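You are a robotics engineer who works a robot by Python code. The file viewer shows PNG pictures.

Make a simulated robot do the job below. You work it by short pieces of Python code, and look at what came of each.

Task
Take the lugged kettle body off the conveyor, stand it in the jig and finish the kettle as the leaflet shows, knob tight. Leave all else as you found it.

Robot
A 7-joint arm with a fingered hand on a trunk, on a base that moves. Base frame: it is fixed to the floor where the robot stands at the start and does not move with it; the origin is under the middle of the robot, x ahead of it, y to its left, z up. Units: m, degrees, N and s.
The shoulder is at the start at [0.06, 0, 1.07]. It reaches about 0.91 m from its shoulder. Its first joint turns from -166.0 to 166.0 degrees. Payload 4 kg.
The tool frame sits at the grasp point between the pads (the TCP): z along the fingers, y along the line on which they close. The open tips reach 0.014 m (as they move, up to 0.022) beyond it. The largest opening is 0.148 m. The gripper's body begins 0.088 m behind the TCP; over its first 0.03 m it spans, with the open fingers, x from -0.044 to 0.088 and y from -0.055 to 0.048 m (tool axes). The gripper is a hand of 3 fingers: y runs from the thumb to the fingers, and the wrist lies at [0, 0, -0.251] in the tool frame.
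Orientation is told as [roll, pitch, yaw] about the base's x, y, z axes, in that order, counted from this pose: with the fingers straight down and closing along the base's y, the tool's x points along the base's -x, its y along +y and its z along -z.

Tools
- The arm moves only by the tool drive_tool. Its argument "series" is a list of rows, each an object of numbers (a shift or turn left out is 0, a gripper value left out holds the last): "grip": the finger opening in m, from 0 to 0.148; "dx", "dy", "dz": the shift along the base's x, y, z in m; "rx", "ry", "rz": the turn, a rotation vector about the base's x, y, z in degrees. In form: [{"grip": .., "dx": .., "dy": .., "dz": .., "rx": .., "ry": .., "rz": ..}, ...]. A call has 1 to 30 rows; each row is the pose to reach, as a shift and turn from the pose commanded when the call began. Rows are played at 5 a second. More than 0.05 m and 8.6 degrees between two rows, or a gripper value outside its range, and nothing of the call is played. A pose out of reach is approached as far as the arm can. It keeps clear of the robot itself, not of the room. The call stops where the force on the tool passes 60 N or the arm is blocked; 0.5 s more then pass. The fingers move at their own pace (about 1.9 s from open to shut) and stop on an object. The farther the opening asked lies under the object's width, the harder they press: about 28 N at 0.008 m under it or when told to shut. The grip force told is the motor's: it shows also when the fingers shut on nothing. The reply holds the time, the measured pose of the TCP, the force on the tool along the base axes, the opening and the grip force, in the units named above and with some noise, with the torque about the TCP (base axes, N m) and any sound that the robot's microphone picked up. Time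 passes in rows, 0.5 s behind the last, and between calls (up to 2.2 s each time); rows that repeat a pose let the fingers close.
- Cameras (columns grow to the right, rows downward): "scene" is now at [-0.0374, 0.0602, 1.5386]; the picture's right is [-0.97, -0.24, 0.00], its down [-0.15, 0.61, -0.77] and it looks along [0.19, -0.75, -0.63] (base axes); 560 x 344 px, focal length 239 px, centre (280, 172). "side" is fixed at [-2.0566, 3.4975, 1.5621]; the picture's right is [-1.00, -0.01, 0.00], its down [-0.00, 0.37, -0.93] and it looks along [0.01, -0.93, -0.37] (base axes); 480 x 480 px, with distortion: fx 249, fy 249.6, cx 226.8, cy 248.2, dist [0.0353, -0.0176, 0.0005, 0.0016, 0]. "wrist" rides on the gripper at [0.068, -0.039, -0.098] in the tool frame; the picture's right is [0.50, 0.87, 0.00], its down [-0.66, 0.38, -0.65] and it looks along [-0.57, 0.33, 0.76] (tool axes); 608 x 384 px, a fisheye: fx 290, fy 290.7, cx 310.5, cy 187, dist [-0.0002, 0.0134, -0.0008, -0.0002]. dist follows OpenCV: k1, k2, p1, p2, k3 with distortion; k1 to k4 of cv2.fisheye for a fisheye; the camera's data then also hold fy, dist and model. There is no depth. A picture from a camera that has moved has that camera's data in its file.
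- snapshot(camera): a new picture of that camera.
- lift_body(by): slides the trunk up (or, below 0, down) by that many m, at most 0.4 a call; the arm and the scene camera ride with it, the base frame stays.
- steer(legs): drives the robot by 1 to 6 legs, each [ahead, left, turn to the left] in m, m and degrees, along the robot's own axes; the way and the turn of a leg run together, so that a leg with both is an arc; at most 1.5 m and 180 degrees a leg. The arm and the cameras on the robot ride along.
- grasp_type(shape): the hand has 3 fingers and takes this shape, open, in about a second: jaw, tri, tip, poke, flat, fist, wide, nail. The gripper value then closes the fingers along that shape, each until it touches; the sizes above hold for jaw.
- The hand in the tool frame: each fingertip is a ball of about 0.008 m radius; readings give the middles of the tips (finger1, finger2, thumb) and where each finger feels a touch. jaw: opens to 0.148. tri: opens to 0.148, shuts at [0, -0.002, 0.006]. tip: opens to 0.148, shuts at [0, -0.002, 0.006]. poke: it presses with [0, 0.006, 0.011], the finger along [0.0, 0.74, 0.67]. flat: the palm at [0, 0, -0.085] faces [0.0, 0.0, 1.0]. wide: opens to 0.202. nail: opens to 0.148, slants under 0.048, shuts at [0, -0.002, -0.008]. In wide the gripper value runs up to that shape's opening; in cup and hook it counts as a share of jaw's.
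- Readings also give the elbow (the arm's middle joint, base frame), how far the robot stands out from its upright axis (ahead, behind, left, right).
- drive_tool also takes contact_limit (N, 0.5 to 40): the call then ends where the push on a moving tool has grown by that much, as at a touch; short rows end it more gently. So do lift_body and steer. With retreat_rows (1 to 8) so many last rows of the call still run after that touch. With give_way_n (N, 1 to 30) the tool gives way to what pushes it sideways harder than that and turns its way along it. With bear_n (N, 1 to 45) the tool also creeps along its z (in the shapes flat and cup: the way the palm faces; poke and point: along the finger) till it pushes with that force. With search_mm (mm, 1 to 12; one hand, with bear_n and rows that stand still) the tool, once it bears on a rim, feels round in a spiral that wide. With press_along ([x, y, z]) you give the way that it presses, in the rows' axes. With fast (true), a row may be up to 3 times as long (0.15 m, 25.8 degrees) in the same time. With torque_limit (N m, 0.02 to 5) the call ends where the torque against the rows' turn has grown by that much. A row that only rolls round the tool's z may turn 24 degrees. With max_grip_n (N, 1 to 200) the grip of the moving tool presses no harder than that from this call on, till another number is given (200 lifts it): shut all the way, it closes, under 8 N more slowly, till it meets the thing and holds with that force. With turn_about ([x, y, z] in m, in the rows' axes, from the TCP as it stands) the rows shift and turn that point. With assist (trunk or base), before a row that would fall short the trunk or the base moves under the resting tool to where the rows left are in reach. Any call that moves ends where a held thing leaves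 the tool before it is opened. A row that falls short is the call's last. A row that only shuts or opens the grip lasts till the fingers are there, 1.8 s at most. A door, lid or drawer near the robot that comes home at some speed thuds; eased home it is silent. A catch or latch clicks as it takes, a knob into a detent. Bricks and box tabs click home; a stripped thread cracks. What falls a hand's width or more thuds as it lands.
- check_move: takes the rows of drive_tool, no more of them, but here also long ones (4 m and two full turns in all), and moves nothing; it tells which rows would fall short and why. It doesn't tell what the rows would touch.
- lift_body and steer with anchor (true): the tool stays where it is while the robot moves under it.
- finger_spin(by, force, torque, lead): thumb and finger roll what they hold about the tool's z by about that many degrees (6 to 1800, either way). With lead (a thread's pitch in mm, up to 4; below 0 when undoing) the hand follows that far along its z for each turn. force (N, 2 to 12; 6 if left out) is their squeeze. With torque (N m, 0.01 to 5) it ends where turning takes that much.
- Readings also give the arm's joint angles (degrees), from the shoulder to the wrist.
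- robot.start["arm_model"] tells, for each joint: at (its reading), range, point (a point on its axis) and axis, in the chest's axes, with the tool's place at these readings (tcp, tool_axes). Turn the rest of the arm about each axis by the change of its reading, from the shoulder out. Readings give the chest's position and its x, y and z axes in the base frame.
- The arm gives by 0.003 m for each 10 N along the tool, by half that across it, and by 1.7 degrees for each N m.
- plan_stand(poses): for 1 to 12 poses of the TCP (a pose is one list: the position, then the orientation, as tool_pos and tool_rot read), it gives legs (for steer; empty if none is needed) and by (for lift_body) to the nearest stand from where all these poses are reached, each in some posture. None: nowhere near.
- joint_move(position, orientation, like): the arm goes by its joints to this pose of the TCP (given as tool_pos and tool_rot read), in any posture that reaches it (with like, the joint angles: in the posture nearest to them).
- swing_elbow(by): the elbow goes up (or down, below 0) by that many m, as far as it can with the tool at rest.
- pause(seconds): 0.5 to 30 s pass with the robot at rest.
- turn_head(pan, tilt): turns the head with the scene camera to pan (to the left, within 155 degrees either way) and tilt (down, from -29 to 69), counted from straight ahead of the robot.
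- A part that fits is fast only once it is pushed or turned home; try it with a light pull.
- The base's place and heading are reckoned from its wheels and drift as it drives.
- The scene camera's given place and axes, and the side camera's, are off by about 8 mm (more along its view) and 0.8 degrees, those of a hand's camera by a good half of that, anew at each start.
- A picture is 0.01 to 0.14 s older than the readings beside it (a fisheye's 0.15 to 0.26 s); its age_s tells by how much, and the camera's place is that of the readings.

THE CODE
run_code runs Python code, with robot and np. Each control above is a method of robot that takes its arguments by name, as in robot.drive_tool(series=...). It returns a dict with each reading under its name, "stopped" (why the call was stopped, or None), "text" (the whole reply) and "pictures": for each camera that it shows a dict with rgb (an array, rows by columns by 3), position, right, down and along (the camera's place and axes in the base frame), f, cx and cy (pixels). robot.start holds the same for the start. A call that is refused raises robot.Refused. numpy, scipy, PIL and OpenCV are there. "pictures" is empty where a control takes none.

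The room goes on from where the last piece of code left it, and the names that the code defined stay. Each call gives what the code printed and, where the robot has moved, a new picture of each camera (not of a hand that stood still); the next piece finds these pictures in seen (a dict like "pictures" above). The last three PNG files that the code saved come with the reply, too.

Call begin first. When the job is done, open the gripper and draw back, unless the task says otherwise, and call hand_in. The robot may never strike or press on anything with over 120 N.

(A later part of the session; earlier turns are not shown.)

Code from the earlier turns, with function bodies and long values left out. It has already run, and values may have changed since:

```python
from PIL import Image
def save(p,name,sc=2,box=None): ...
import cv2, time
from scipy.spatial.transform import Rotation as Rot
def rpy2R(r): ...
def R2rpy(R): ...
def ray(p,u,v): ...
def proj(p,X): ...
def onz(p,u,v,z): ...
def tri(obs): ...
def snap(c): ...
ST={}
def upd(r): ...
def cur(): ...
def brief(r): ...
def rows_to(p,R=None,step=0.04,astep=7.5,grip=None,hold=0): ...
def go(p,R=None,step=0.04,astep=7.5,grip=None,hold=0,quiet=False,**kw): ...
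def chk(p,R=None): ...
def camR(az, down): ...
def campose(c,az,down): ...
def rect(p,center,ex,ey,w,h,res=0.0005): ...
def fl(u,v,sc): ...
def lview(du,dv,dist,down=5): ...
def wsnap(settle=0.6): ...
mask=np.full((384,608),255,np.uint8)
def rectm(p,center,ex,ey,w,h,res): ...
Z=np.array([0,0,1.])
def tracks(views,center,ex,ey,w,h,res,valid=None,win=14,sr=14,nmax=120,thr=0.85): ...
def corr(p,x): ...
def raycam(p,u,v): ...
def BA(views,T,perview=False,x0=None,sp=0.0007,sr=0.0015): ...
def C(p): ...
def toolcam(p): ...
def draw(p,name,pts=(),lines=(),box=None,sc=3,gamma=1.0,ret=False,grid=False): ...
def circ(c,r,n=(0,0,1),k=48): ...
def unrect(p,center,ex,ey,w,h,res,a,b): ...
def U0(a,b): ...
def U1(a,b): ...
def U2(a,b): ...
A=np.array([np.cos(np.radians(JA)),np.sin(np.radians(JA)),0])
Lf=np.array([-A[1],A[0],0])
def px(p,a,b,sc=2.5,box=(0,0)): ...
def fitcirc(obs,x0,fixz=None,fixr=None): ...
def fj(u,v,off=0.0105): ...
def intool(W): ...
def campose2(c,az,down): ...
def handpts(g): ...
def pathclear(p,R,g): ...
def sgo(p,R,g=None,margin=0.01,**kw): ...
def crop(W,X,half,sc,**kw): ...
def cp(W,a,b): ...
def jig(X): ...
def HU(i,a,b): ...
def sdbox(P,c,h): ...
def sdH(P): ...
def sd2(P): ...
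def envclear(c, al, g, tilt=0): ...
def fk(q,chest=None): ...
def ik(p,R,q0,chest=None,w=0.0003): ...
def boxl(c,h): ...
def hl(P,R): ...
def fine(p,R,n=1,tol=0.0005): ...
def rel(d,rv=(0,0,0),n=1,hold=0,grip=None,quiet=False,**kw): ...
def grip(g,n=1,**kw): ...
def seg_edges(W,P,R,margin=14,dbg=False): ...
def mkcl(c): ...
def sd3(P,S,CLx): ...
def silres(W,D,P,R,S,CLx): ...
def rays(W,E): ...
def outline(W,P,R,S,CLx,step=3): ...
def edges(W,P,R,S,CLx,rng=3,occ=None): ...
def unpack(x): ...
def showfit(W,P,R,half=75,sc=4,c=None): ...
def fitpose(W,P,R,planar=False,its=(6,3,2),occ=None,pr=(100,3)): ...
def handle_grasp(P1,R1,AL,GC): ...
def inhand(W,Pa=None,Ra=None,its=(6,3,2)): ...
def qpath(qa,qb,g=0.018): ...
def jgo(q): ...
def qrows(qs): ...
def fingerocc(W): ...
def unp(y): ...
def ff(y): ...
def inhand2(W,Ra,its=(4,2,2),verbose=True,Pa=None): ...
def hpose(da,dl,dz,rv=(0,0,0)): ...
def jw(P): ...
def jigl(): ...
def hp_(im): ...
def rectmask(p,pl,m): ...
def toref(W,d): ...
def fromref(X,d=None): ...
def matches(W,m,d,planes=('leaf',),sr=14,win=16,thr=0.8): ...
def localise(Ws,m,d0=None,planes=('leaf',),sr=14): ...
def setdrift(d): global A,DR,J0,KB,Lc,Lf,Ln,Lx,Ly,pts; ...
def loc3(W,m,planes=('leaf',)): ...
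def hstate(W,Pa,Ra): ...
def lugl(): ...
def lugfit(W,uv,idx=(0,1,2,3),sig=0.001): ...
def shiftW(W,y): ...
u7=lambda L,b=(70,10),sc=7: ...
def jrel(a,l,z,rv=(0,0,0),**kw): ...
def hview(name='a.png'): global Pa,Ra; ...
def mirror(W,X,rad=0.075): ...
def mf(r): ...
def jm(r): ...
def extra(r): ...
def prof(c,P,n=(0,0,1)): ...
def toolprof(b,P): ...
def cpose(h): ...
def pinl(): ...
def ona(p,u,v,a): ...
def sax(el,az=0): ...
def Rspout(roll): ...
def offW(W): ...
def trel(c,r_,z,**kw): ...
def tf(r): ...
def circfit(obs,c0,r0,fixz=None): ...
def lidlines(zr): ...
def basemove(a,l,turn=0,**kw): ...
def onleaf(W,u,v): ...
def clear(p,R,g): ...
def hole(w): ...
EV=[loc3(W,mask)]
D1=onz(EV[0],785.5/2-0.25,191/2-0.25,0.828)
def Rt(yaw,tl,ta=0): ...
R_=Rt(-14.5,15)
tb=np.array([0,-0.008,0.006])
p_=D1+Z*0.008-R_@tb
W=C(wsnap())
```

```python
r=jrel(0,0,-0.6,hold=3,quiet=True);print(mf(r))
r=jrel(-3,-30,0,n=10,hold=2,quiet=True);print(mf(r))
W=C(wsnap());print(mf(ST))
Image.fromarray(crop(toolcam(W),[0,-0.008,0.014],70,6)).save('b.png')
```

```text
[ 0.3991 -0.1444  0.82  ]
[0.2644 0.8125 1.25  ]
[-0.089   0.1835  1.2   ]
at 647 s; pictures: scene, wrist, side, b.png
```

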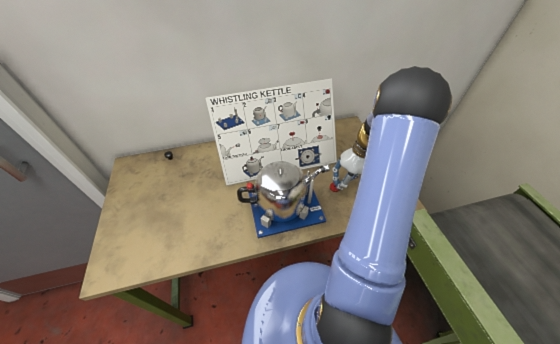

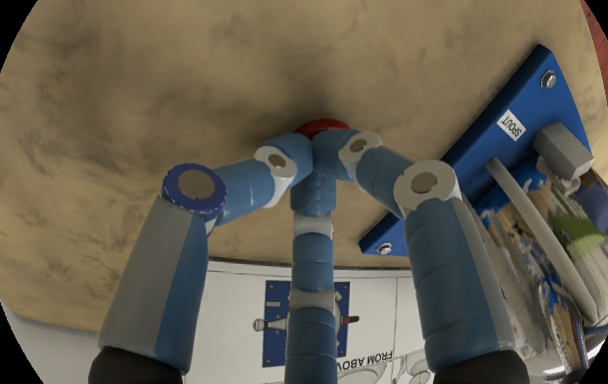

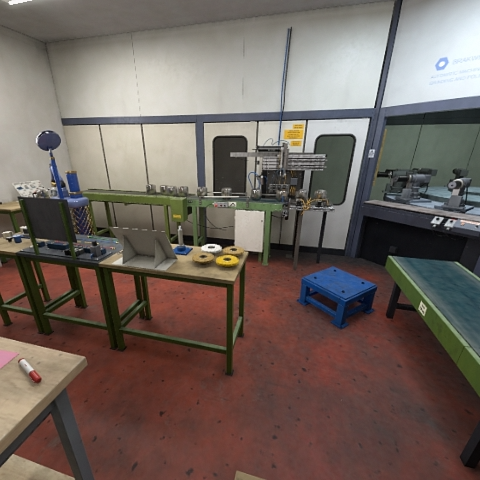

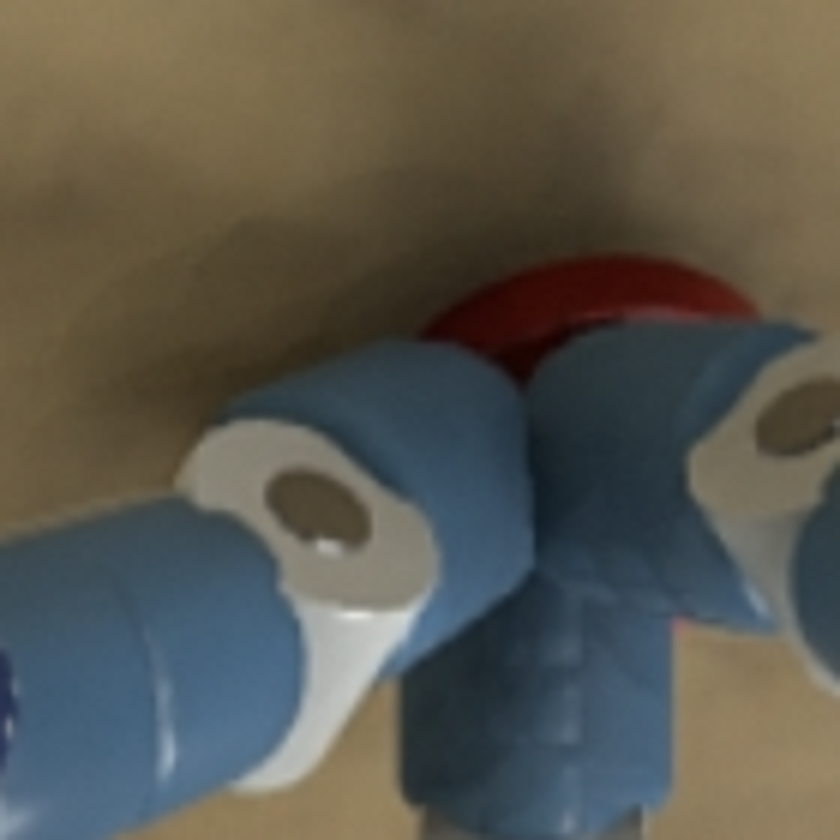

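```python
r=jrel(0,-2,12,n=3,quiet=True)
r=jrel(0,-20,20,n=3,quiet=True)
r=grip(0.06,n=2)
W=C(wsnap());EV.append(W)
def redc(w,zt=0.828):
    im=np.asarray(w['rgb']).astype(float);m=((im[...,0]>1.9*im[...,1])&(im[...,0]>40)).astype('uint8')
    n,lab,st,ce=cv2.connectedComponentsWithStats(m);i=1+np.argmax(st[1:,4]);return st[i],ce[i]
print(redc(W))
Image.fromarray(crop(W,jw([0.025,-0.205,-0.004]),50,8)).save('a.png')
```

```text
t 649.9 pos [0.6839, -0.5268, 0.8765] rot [15.1, 0.3, -14.4] F [0.3, -0.3, 0.3] M [0.01, 0.01, -0.01] gap 0.0594 gf 0.1 stop None
   >> mean force: [-0.29, 0.11, 0.15]
   >> joints allow a turn about the tool's z of: [340.0, -90.0]
   tips [[0.0323, 0.019, 0.006], [-0.0322, 0.0189, 0.0058], [0.0007, -0.0387, 0.0059]]
(array([ 308,  101,   56,   55, 1236], dtype=int32), array([326.4693, 129.5032]))
at 651 s; pictures: scene, wrist, side, a.png
```

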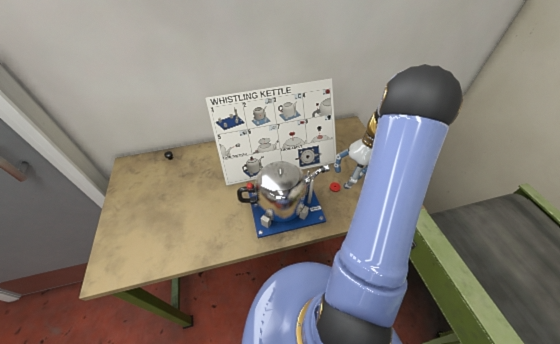

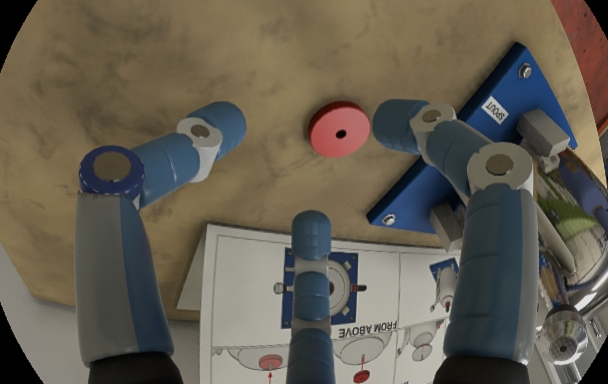

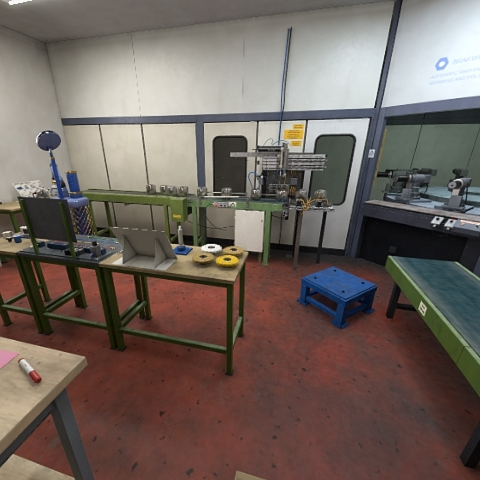

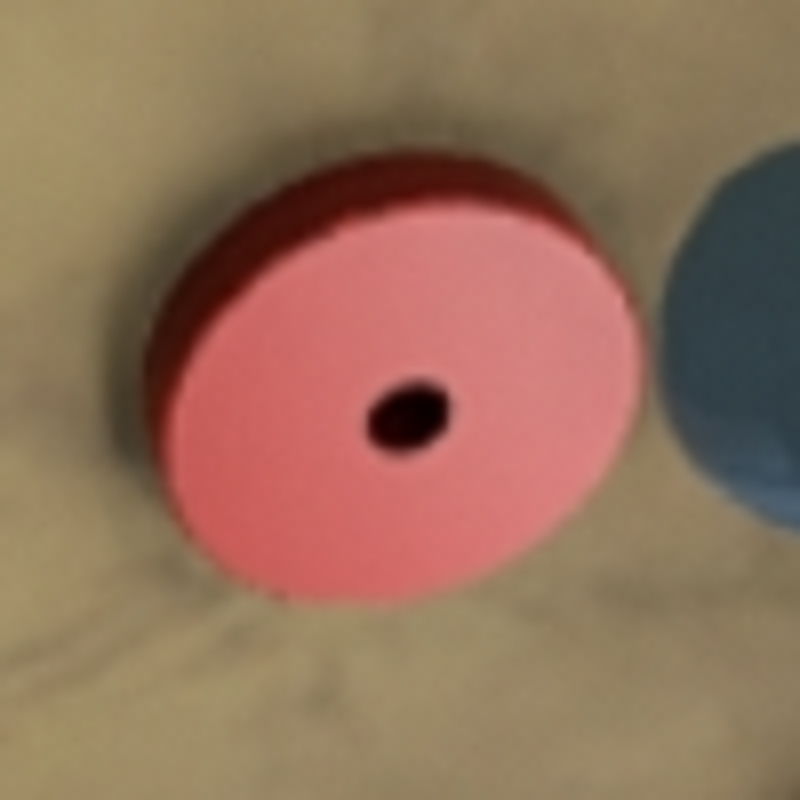

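```python
D2=onz(*cp(W,408,416),0.828);print(jig(D2))
for tl in (0,2,3,4,6):
    R_=Rt(-14.5,tl);p_=np.r_[D2[:2],0.836+0.031*np.sin(np.radians(tl))]
    print(tl,clear(p_,R_,0.046),clear(p_+Z*0.012,R_,0.046))
```

```text
[ 0.0257 -0.2041 -0.004 ]
0 {'kettle': 0.081, 'table': 0.001, 'leaf': 0.0569, 'spout': 0.0243, 'blocks': 0.0897, 'handle': 0.2322, 'wall': 0.2991, 'stud': 0.1514, 'whistle': 0.0086} {'kettle': 0.0821, 'table': 0.013, 'leaf': 0.0629, 'spout': 0.0226, 'blocks': 0.0916, 'handle': 0.2329, 'wall': 0.2991, 'stud': 0.1505, 'whistle': 0.0064}
2 {'kettle': 0.0854, 'table': 0.001, 'leaf': 0.0579, 'spout': 0.0282, 'blocks': 0.0915, 'handle': 0.2366, 'wall': 0.2991, 'stud': 0.1568, 'whistle': 0.0122} {'kettle': 0.0865, 'table': 0.013, 'leaf': 0.0639, 'spout': 0.0266, 'blocks': 0.0932, 'handle': 0.2373, 'wall': 0.2991, 'stud': 0.1546, 'whistle': 0.0103}
3 {'kettle': 0.0876, 'table': 0.001, 'leaf': 0.0583, 'spout': 0.0301, 'blocks': 0.0924, 'handle': 0.2388, 'wall': 0.2991, 'stud': 0.1589, 'whistle': 0.0141} {'kettle': 0.0887, 'table': 0.013, 'leaf': 0.0643, 'spout': 0.0287, 'blocks': 0.094, 'handle': 0.2395, 'wall': 0.2991, 'stud': 0.1567, 'whistle': 0.0123}
4 {'kettle': 0.0897, 'table': 0.001, 'leaf': 0.0588, 'spout': 0.0321, 'blocks': 0.0934, 'handle': 0.241, 'wall': 0.2991, 'stud': 0.1609, 'whistle': 0.016} {'kettle': 0.0909, 'table': 0.013, 'leaf': 0.0648, 'spout': 0.0308, 'blocks': 0.0946, 'handle': 0.2417, 'wall': 0.2991, 'stud': 0.1588, 'whistle': 0.0143}
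6 {'kettle': 0.0941, 'table': 0.001, 'leaf': 0.0597, 'spout': 0.0361, 'blocks': 0.0949, 'handle': 0.2453, 'wall': 0.2991, 'stud': 0.165, 'whistle': 0.0198} {'kettle': 0.0953, 'table': 0.013, 'leaf': 0.0657, 'spout': 0.0349, 'blocks': 0.0959, 'handle': 0.2461, 'wall': 0.2991, 'stud': 0.163, 'whistle': 0.0184}
at 651 s; pictures: none, as the robot has not moved
```

```python
R_=Rt(-14.5,3);p_=np.r_[D2[:2],0.8376]
r=sgo(p_+Z*0.013-Lf*0.05,R_,grip=0.048,hold=2,quiet=True)
r=sgo(p_+Z*0.013,R_,step=0.01,contact_limit=3);print(ST['joint angles'])
W=fine(p_+Z*0.013,R_)
Image.fromarray(crop(W,D2,90,4,pts=[D2])).save('a.png')
r=rel([0,0,-0.017],n=10,contact_limit=2);print(jig(cur()[0]))
W=C(wsnap());print(mf(ST))
Image.fromarray(crop(W,D2,90,4,pts=[D2])).save('b.png')
```

```text
t 654.0 pos [0.6968, -0.492, 0.8498] rot [2.9, 0.1, -14.5] F [0.5, -0.1, 0.0] M [-0.01, 0.01, -0.03] gap 0.0475 gf 0.1 stop None
   >> joints allow a turn about the tool's z of: [340.0, -110.0]
[21.1, 33.8, -6.9, 107.2, 9.9, 41.0, -123.4]
fine err mm [-0.3  0.4 -0.1] [-0.  -0.1  0. ]
t 658.0 pos [0.6967, -0.4916, 0.8361] rot [3.0, 0.1, -14.5] F [0.0, 0.5, 1.2] M [-0.01, 0.0, 0.0] gap 0.0476 gf 0.0 stop stopped in row 10: the force on the tool changed by as much as was asked; the commanded pose now lies on the row's line, as far along as the tool got
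   >> touch: [-, -, [0.0003, -0.0339, 0.0148]]
   >> joints allow a turn about the tool's z of: [340.0, -110.0]
   >> stopped in row 10: the force on the tool changed by as much as was asked; the commanded pose now lies on the row's line, as far along as the tool got
[ 0.0261 -0.2034  0.0041]
[ 0.099  -0.2223  0.95  ]
at 659 s; pictures: scene, wrist, side, a.png, b.png
```

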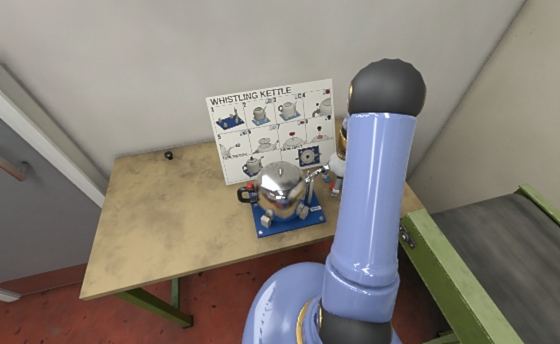

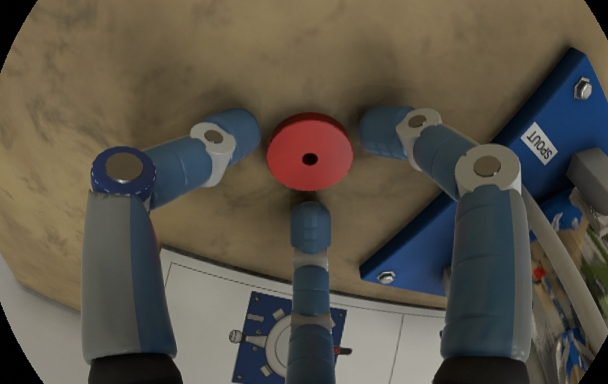

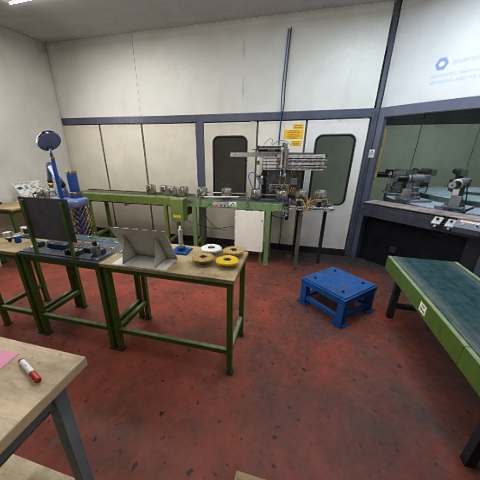

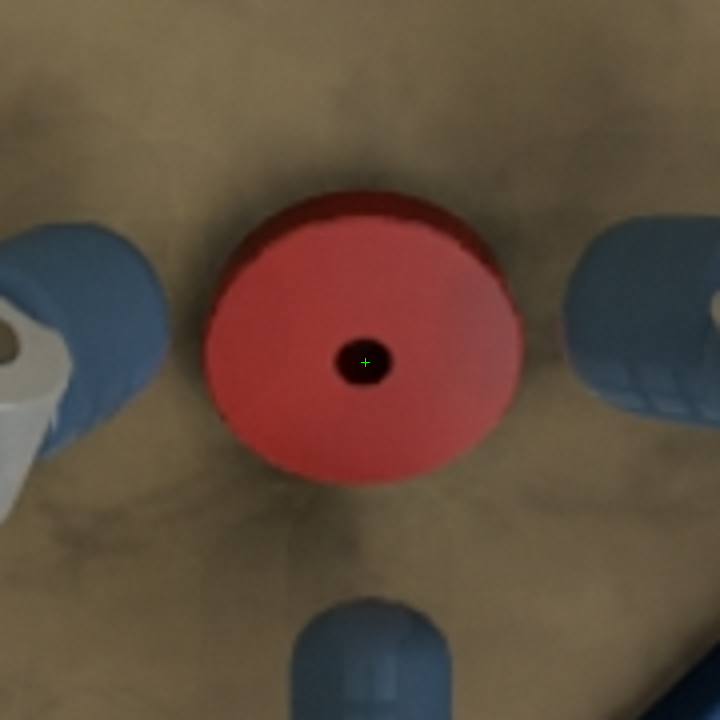

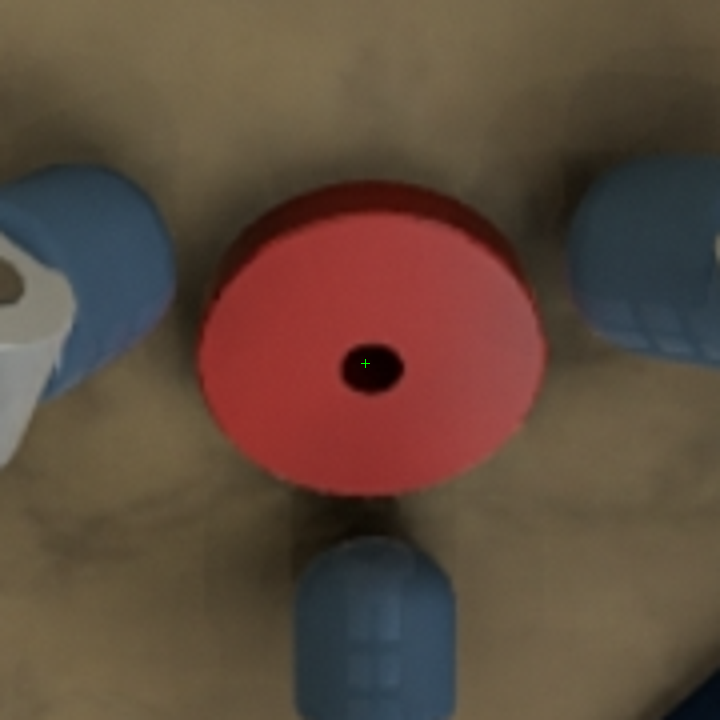

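```python
r=jrel(0,0,1.6,hold=1,grip=0.043,quiet=True)
r=jrel(-5,-30,-0.5,rv=(-1.5,0,0),n=10,hold=2,contact_limit=4);print(mf(r))
W=C(wsnap());print(redc(W))
if not r['stopped'] and abs(redc(W)[1][0]-310)<15:
    r=jrel(-15,-60,-0.5,rv=(-1.5,0,0),n=15,hold=2,contact_limit=4);print(mf(r))
W=C(wsnap());print(redc(W),jig(W['tp']))
```

```text
t 662.3 pos [0.6851, -0.5197, 0.8384] rot [1.4, -0.1, -15.0] F [0.3, -0.4, 0.0] M [0.0, -0.04, 0.04] gap 0.0434 gf 0.1 stop None
   >> mean force: [-0.25, -0.29, 0.16]
   >> joints allow a turn about the tool's z of: [340.0, -100.0]
[-0.1691 -0.3435  0.16  ]
(array([ 320,  153,   64,   60, 2517], dtype=int32), array([348.3397, 185.5542]))
(array([ 320,  153,   65,   60, 2470], dtype=int32), array([347.6368, 185.3571])) [ 0.0219 -0.2338  0.0058]
at 663 s; pictures: scene, wrist, side
```

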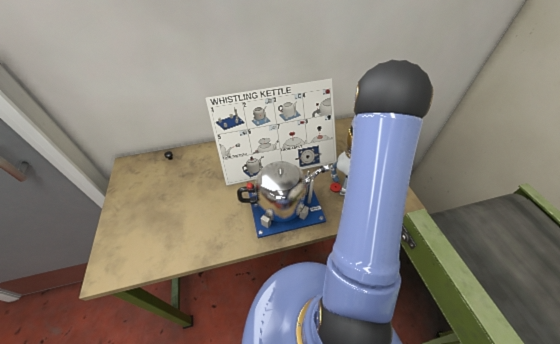

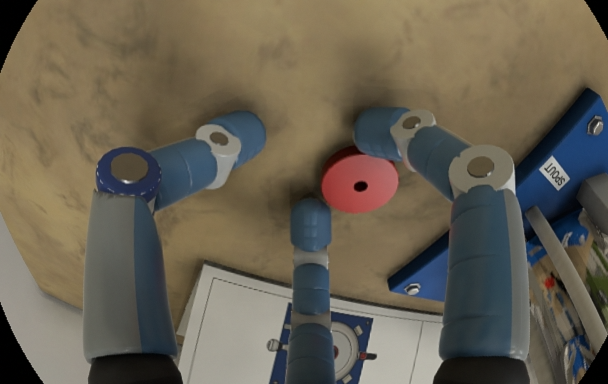

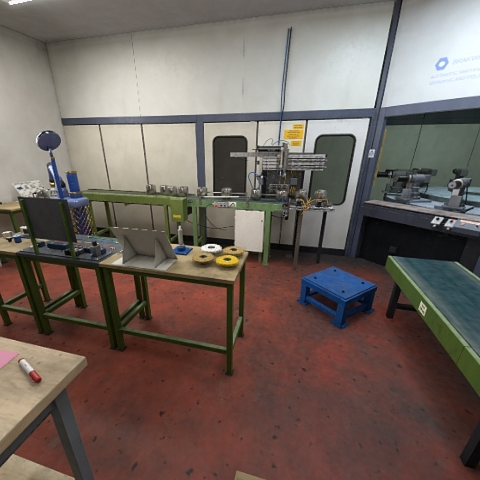

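```python
r=jrel(0,0,12,n=3,hold=1,grip=0.048,quiet=True)
W=C(wsnap())
def holepx(w,u0,v0,h=12):
    u0,v0=int(u0),int(v0);im=np.asarray(w['rgb']).astype(float);sub=im[v0-h:v0+h,u0-h:u0+h,0];bg=np.median(sub);wt=np.minimum(np.clip(bg*0.75-sub,0,None),bg*0.3)
    yy_,xx_=np.mgrid[v0-h:v0+h,u0-h:u0+h];return np.array([(wt*xx_).sum(),(wt*yy_).sum()])/wt.sum()
uv=proj(W,jw([0.025,-0.209,-0.004]))[0];uv=holepx(W,*uv,h=15);D3=onz(W,*uv,0.828);print(uv,jig(D3))
Image.fromarray(crop(W,D3,90,4,pts=[D3])).save('a.png')
R_=Rt(-14.5,1.5);print(clear(np.r_[D3[:2],0.85],R_,0.048))
```

```text
[357.6186 170.6686] [ 0.0235 -0.2054 -0.004 ]
{'kettle': 0.0865, 'table': 0.0142, 'leaf': 0.0655, 'spout': 0.0261, 'blocks': 0.0937, 'handle': 0.2374, 'wall': 0.3008, 'stud': 0.1544, 'whistle': 0.0096}
at 665 s; pictures: scene, wrist, side, a.png
```

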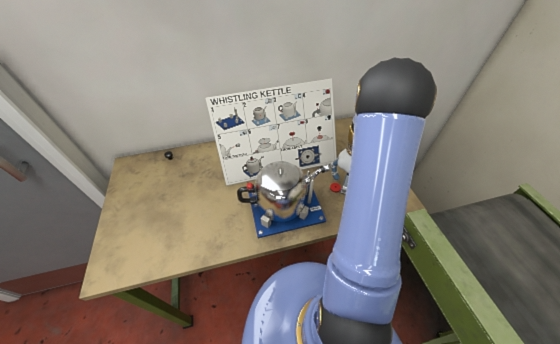

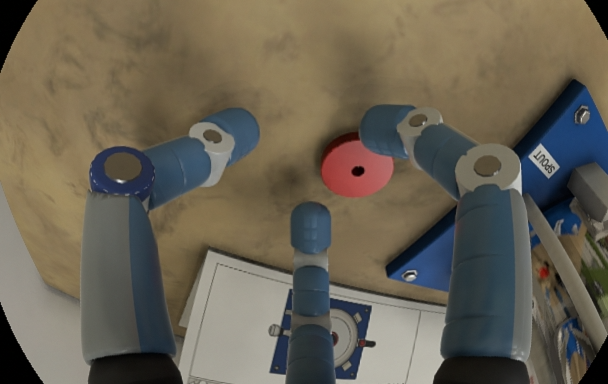

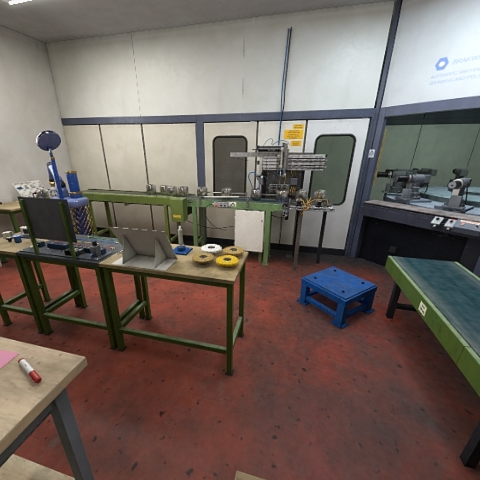

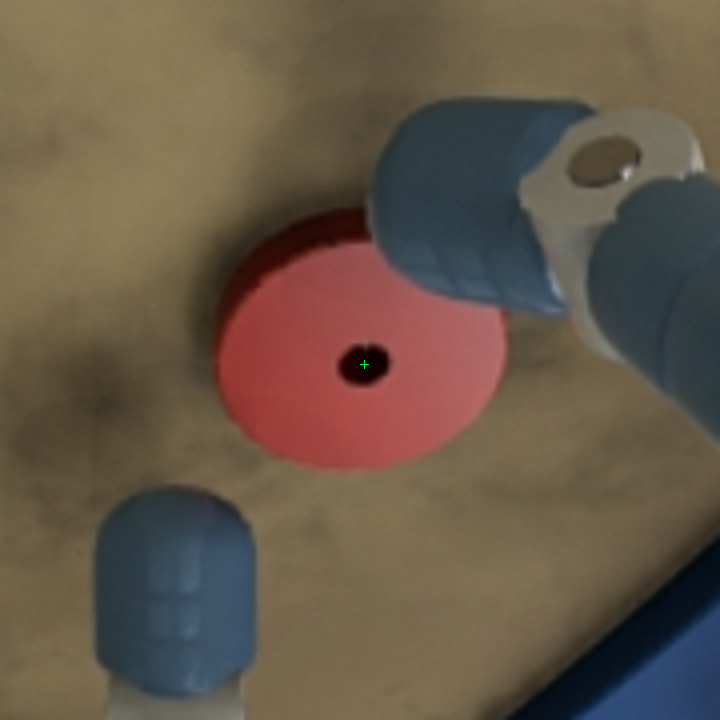

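```python
p_=np.r_[D3[:2],0.849]
r=sgo(p_,R_,step=0.008,margin=0.005,contact_limit=3,quiet=True)
r=rel([0,0,-0.018],n=10,contact_limit=2,quiet=True);print(jig(cur()[0]))
r=grip(0.0,n=4,max_grip_n=4)
W=C(wsnap());print(mf(ST),hole(W))
r=jrel(0,0,1.2,hold=1,quiet=True)
r=jrel(-5,-30,-0.3,rv=(-1.5,0,0),n=10,hold=2,contact_limit=4);print(mf(r))
W=C(wsnap());print(hole(W),ST['finger_gap'])
if not r['stopped'] and ST['finger_gap']>0.036:
    r=jrel(-15,-65,0,n=15,hold=2,contact_limit=4);print(mf(r))
W=C(wsnap());print(hole(W),jig(W['tp']))
```

```text
[ 0.0244 -0.2047  0.0037]
t 670.4 pos [0.6946, -0.4922, 0.8354] rot [1.7, 0.4, -14.5] F [0.1, 0.1, 1.2] M [0.01, -0.03, -0.01] gap 0.0325 gf 4.1 stop None
   >> mean force: [-0.19, -0.72, 2.19]
   >> touch: [[0.0159, 0.01, 0.0075], [-0.0163, 0.0092, 0.0081], [0.0003, -0.0179, 0.0069]]
   >> joints allow a turn about the tool's z of: [340.0, -110.0]
   tips [[0.0212, 0.012, 0.0067], [-0.021, 0.0124, 0.0062], [0.0006, -0.0225, 0.006]]
[-0.1419 -0.4087  1.02  ] [311.549  163.6573]
t 674.1 pos [0.6808, -0.5203, 0.8362] rot [0.3, 0.4, -14.5] F [0.4, 0.7, 0.8] M [0.02, -0.02, -0.01] gap 0.0326 gf 3.4 stop None
   >> mean force: [0.17, -0.29, 0.94]
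   >> touch: [[0.0156, 0.0087, 0.0079], [-0.0161, 0.0087, 0.008], [-0.0002, -0.0179, 0.0082]]
   >> joints allow a turn about the tool's z of: [340.0, -100.0]
[ 0.2374 -0.238   0.94  ]
[311.0173 162.5778] 0.033
[311.0158 162.5687] [ 0.0177 -0.2359  0.0037]
at 675 s; pictures: scene, wrist, side
```

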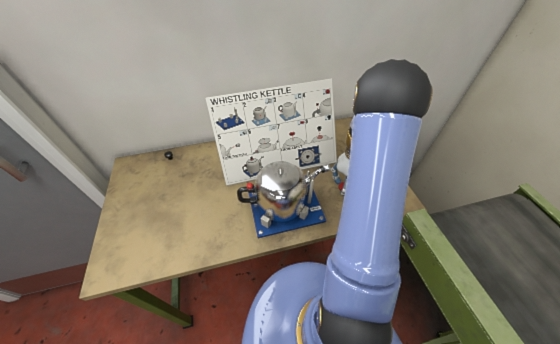

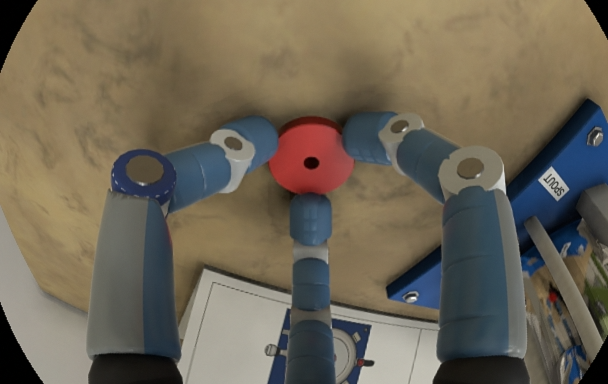

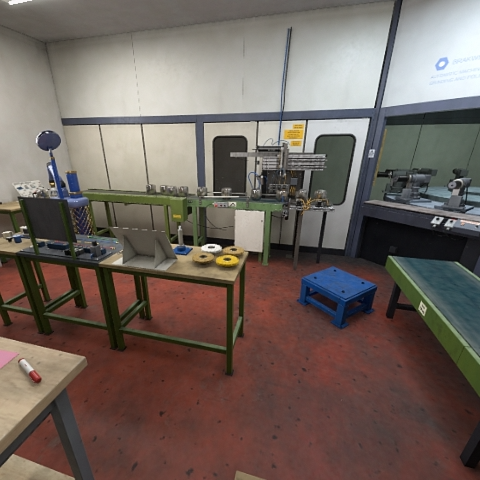

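```python
r=jrel(-8,-60,0.3,n=15,hold=2,contact_limit=4);print(mf(r))
r=grip(0.05,n=2)
r=jrel(0,0,35,n=4,quiet=True)
W=C(wsnap());uv=holepx(W,*proj(W,np.r_[W['tp'][:2],0.828])[0]);D4=onz(W,*uv,0.828);print(uv,jig(D4))
r=upd(robot.grasp_type(shape='nail'));brief(r);print(r['fingertips'])
NV=[]
for g in (0.06,0.048,0.040,0.034):
    r=grip(g,n=2);NV.append(C(wsnap(0.5)))
Image.fromarray(np.vstack([np.hstack([w['rgb'] for w in NV[:2]]),np.hstack([w['rgb'] for w in NV[2:]])]).astype('uint8')).save('a.png')
```

```text
t 678.9 pos [0.6588, -0.5765, 0.8371] rot [0.3, 0.4, -14.5] F [-0.4, 0.5, 0.5] M [0.0, 0.02, -0.02] gap 0.0324 gf 4.6 stop None
   >> mean force: [-0.21, -0.19, 0.66]
   >> touch: [[0.0163, 0.0093, 0.0087], [-0.0167, 0.0085, 0.0085], [0.0002, -0.0172, 0.0081]]
   >> joints allow a turn about the tool's z of: [340.0, -90.0]
[-0.1555 -0.2367  0.66  ]
t 680.5 pos [0.6589, -0.5764, 0.8369] rot [0.3, 0.4, -14.5] F [-0.7, -1.0, 0.0] M [0.0, 0.03, 0.03] gap 0.0491 gf 0.0 stop None
   >> mean force: [0.25, -0.16, 0.44]
   >> joints allow a turn about the tool's z of: [340.0, -90.0]
   tips [[0.0284, 0.0155, 0.0063], [-0.029, 0.0161, 0.0061], [0.0007, -0.0327, 0.0061]]
[309.9433 123.6599] [ 0.0114 -0.2946 -0.004 ]
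t 683.2 pos [0.6605, -0.5767, 0.8709] rot [0.3, 0.4, -14.5] F [-0.2, 0.0, 0.5] M [-0.03, -0.01, 0.0] gap 0.1402 gf 0.1 stop None
[[0.0698, 0.0396, 0.006], [-0.0702, 0.0405, 0.0056], [-0.0004, -0.0808, 0.0063]]
t 685.7 pos [0.6605, -0.5767, 0.8709] rot [0.3, 0.4, -14.5] F [-0.1, 0.4, 0.2] M [0.01, 0.02, -0.02] gap 0.059 gf 0.0 stop None
   >> mean force: [0.14, -0.02, -0.01]
   >> joints allow a turn about the tool's z of: [340.0, -90.0]
   tips [[0.0326, 0.0188, -0.0021], [-0.0329, 0.019, -0.0002], [-0.0004, -0.0385, -0.0006]]
t 687.4 pos [0.6605, -0.5767, 0.8709] rot [0.3, 0.4, -14.5] F [-0.1, 0.1, 0.6] M [0.02, 0.0, 0.0] gap 0.0482 gf 0.1 stop None
   >> mean force: [0.04, 0.27, 0.02]
   >> joints allow a turn about the tool's z of: [340.0, -90.0]
   tips [[0.0273, 0.016, -0.0076], [-0.0283, 0.0154, -0.0079], [0.0006, -0.0314, -0.0072]]
t 689.1 pos [0.6605, -0.5767, 0.8709] rot [0.3, 0.4, -14.5] F [-0.6, -0.4, 0.9] M [0.0, -0.03, -0.01] gap 0.0396 gf 0.0 stop None
   >> mean force: [0.1, 0.17, 0.3]
   >> joints allow a turn about the tool's z of: [340.0, -90.0]
   tips [[0.0235, 0.0132, -0.0076], [-0.0242, 0.0141, -0.0086], [0.0001, -0.028, -0.0075]]
t 690.6 pos [0.6605, -0.5767, 0.8709] rot [0.3, 0.4, -14.5] F [-0.1, -0.6, -0.1] M [0.0, 0.0, -0.01] gap 0.0343 gf 0.0 stop None
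   >> mean force: [0.01, 0.09, -0.19]
   >> joints allow a turn about the tool's z of: [340.0, -90.0]
   tips [[0.0207, 0.0125, -0.0084], [-0.0224, 0.0115, -0.0084], [0.0003, -0.0254, -0.0083]]
at 691 s; pictures: scene, wrist, side, a.png
```

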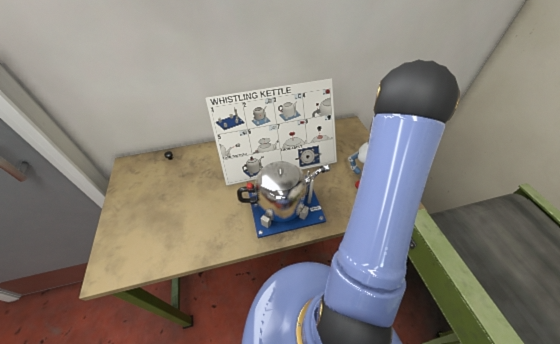

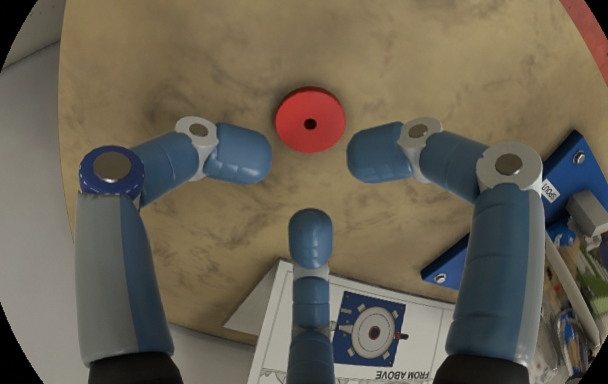

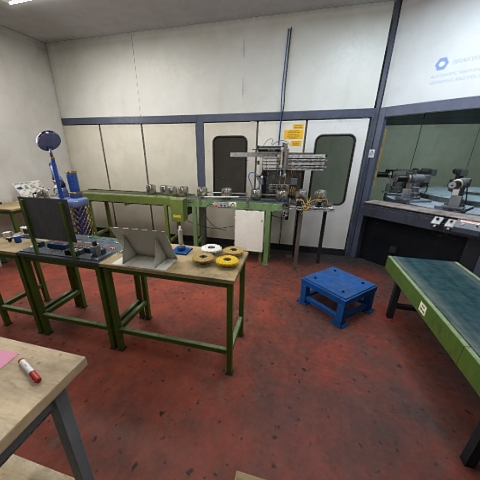

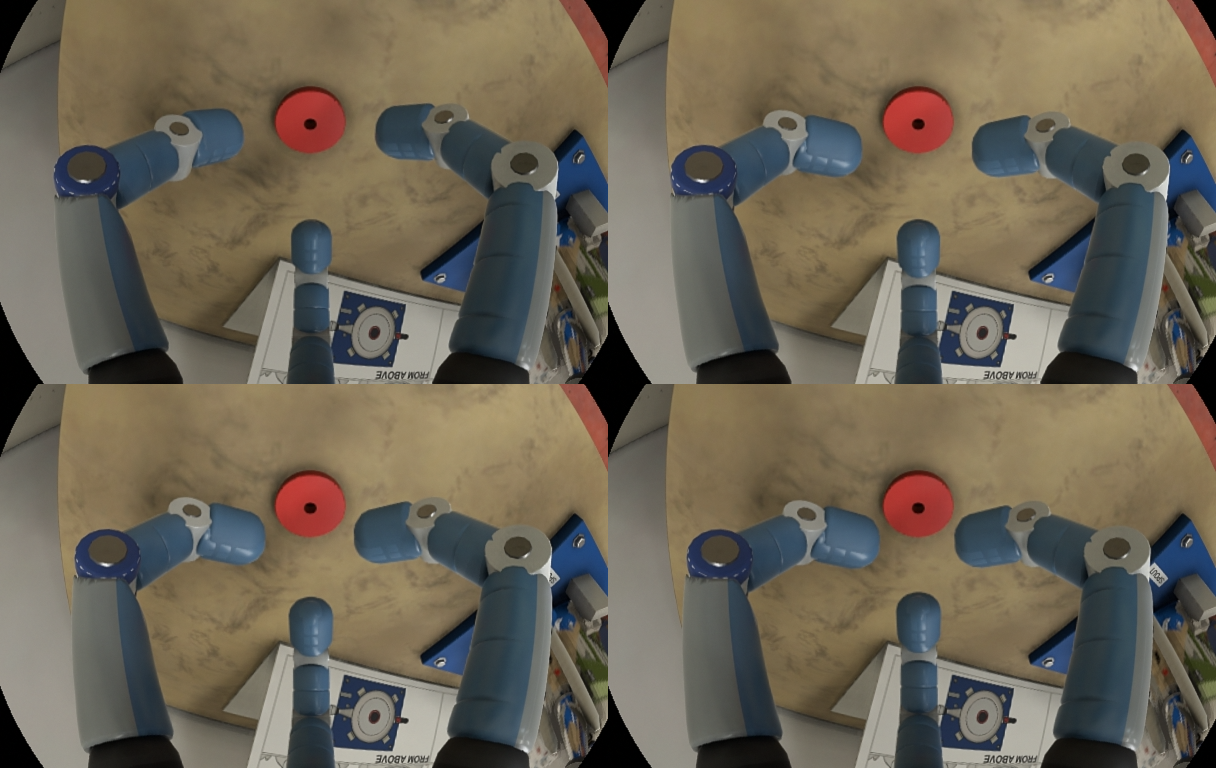

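```python
r=grip(0.048,n=2)
Rv=rpy2R([0,0,-14.5])
W=fine(np.r_[D4[:2],0.845],Rv,n=1) if np.linalg.norm(np.r_[D4[:2],0.845]-cur()[0])<0.04 else None
uv=holepx(W,*proj(W,D4)[0]);D4=onz(W,*uv,0.828);print(np.round((D4-W['tp'])*1e3,1))
r=rel([*(D4-W['tp'])[:2],-0.015],n=4,quiet=True)
r=rel([0,0,-0.014],n=10,contact_limit=2);print(jig(cur()[0]))
r=upd(robot.drive_tool(series=[{'grip':0.048}]*5,bear_n=3));brief(r)
Wn0=C(wsnap(0.5))
r=grip(0.0,n=4,max_grip_n=5,bear_n=3)
Wn1=C(wsnap(0.5));print(mf(ST),jig(Wn1['tp']))
Image.fromarray(np.hstack([crop(toolcam(w),[0,0,-0.006],80,5) for w in (Wn0,Wn1)])).save('a.png')
```

```text
t 692.0 pos [0.6605, -0.5767, 0.8709] rot [0.3, 0.4, -14.5] F [0.0, 0.3, -0.2] M [-0.01, 0.01, -0.01] gap 0.0479 gf 0.0 stop None
   >> mean force: [0.04, 0.12, 0.01]
   >> joints allow a turn about the tool's z of: [340.0, -90.0]
   tips [[0.0272, 0.0154, -0.0084], [-0.0283, 0.0163, -0.008], [0.0005, -0.0311, -0.0086]]
fine err mm [1.  0.9 0.3] [ 0.   0.1 -0. ]
[ -0.3   0.6 -16.7]
t 697.0 pos [0.6577, -0.5756, 0.8186] rot [0.1, -0.1, -14.5] F [0.2, -0.3, 0.6] M [0.02, 0.01, 0.03] gap 0.0486 gf 0.1 stop stopped in row 9: the force on the tool changed by as much as was asked; the commanded pose now lies on the row's line, as far along as the tool got
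   >> touch: [[0.0236, 0.0139, 0.0001], -, -]
   >> joints allow a turn about the tool's z of: [340.0, -90.0]
   >> stopped in row 9: the force on the tool changed by as much as was asked; the commanded pose now lies on the row's line, as far along as the tool got
[ 0.0095 -0.2945 -0.0134]
t 698.5 pos [0.6577, -0.576, 0.8183] rot [0.1, -0.2, -14.4] F [0.8, 0.1, 3.1] M [0.04, -0.02, -0.02] gap 0.0486 gf 0.1 stop None
   >> mean force: [0.1, -0.08, 2.3]
   >> touch: [[0.0257, 0.0125, -0.0001], [-0.0235, 0.0129, 0.0005], -]
   >> joints allow a turn about the tool's z of: [340.0, -90.0]
t 700.5 pos [0.6589, -0.576, 0.8192] rot [0.0, -0.1, -14.5] F [-0.4, 0.2, 3.7] M [-0.02, -0.03, 0.02] gap 0.0348 gf 5.2 stop None
   >> mean force: [-0.22, -0.13, 2.19]
   >> touch: [[0.0168, 0.0093, -0.0068], [-0.0162, 0.0098, -0.0064], [-0.0002, -0.0201, -0.0069]]
   >> joints allow a turn about the tool's z of: [340.0, -90.0]
   tips [[0.0214, 0.0122, -0.0094], [-0.0215, 0.0119, -0.009], [0.0003, -0.0254, -0.0079]]
[-0.2681 -0.1212  3.54  ] [ 0.0107 -0.2949 -0.0126]
at 701 s; pictures: scene, wrist, side, a.png
```

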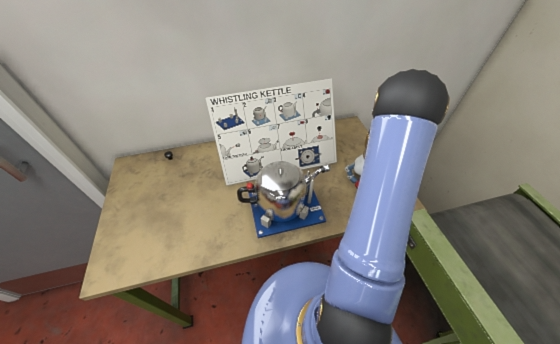

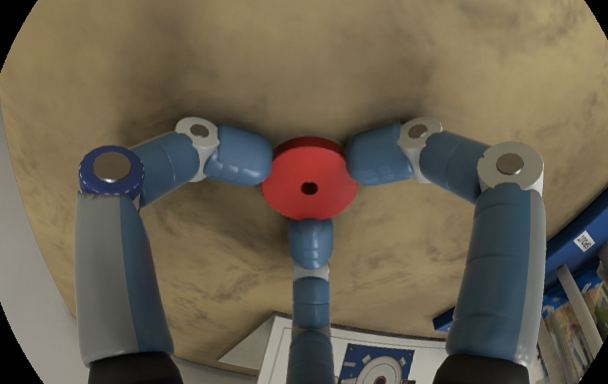

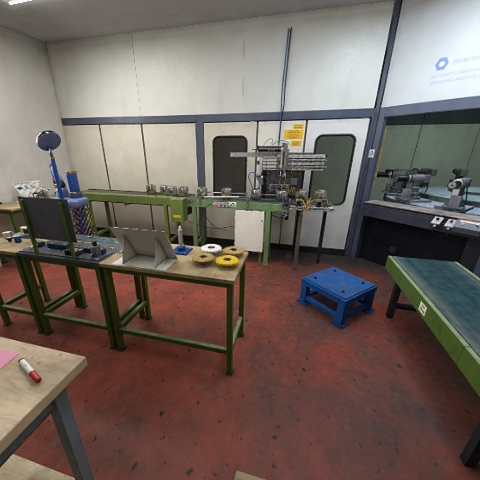

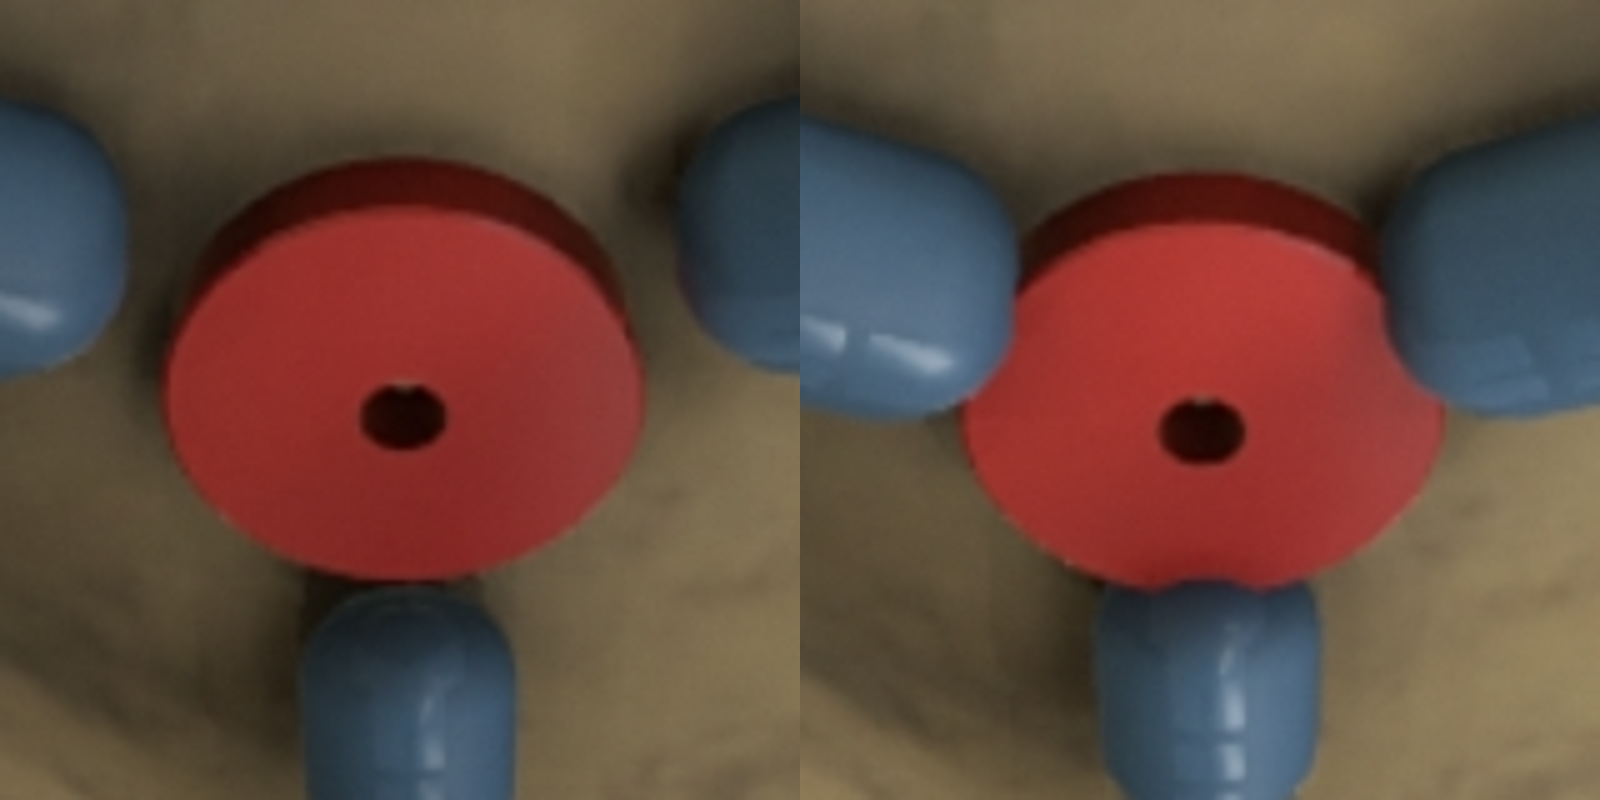

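```python
def hs(tag=''):
    w=C(wsnap(0.5));uv=holepx(w,310,186);print(tag,round(ST['time'],1),uv.round(2),ST['finger_gap'],ST['grasp_force'],ST['touch'],ST['fingertips']);return w
print(holepx(Wn1,310,186))
r=rel([0,0,0.012],n=2,hold=1,quiet=True);Wn2=hs('lift')
for k in range(3):
    r=jrel(-30,-50,0,rv=(0,0,-25),n=6,quiet=True)
    if r['stopped']: print(r['stopped']);break
    r=jrel(30,50,0,rv=(0,0,25),n=6,quiet=True)
    if r['stopped']: print(r['stopped']);break
    Wn3=hs(k)
Image.fromarray(np.hstack([crop(toolcam(w),[0,0,-0.006],80,5) for w in (Wn2,Wn3)])).save('a.png')
```

```text
[309.04   187.9548]
lift 702.3 [308.96 187.65] 0.034 5.0 [[0.0164, 0.0092, -0.0095], [-0.0164, 0.0092, -0.0087], [-0.0003, -0.0189, -0.0084]] [[0.0214, 0.0122, -0.0094], [-0.0216, 0.0115, -0.0088], [0.0003, -0.0254, -0.0079]]
0 706.1 [308.4 186.9] 0.0335 5.2 [[0.0162, 0.0088, -0.0092], [-0.0155, 0.0075, -0.0082], [-0.0007, -0.0188, -0.0093]] [[0.0216, 0.0116, -0.0089], [-0.021, 0.0126, -0.0091], [0.0003, -0.0254, -0.0079]]
1 709.7 [308.28 186.66] 0.0335 4.7 [[0.0164, 0.0087, -0.0087], [-0.016, 0.0086, -0.0088], [-0.0001, -0.0188, -0.0099]] [[0.0206, 0.0107, -0.009], [-0.021, 0.0126, -0.0091], [0.0003, -0.0254, -0.0079]]
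2 713.4 [306.43 185.35] 0.0334 5.1 [[0.0158, 0.0065, -0.0083], [-0.0164, 0.0077, -0.0095], [0.0002, -0.0201, -0.0068]] [[0.0215, 0.0097, -0.0084], [-0.0206, 0.0106, -0.0089], [-0.0005, -0.0263, -0.0074]]
at 713 s; pictures: scene, wrist, side, a.png
```

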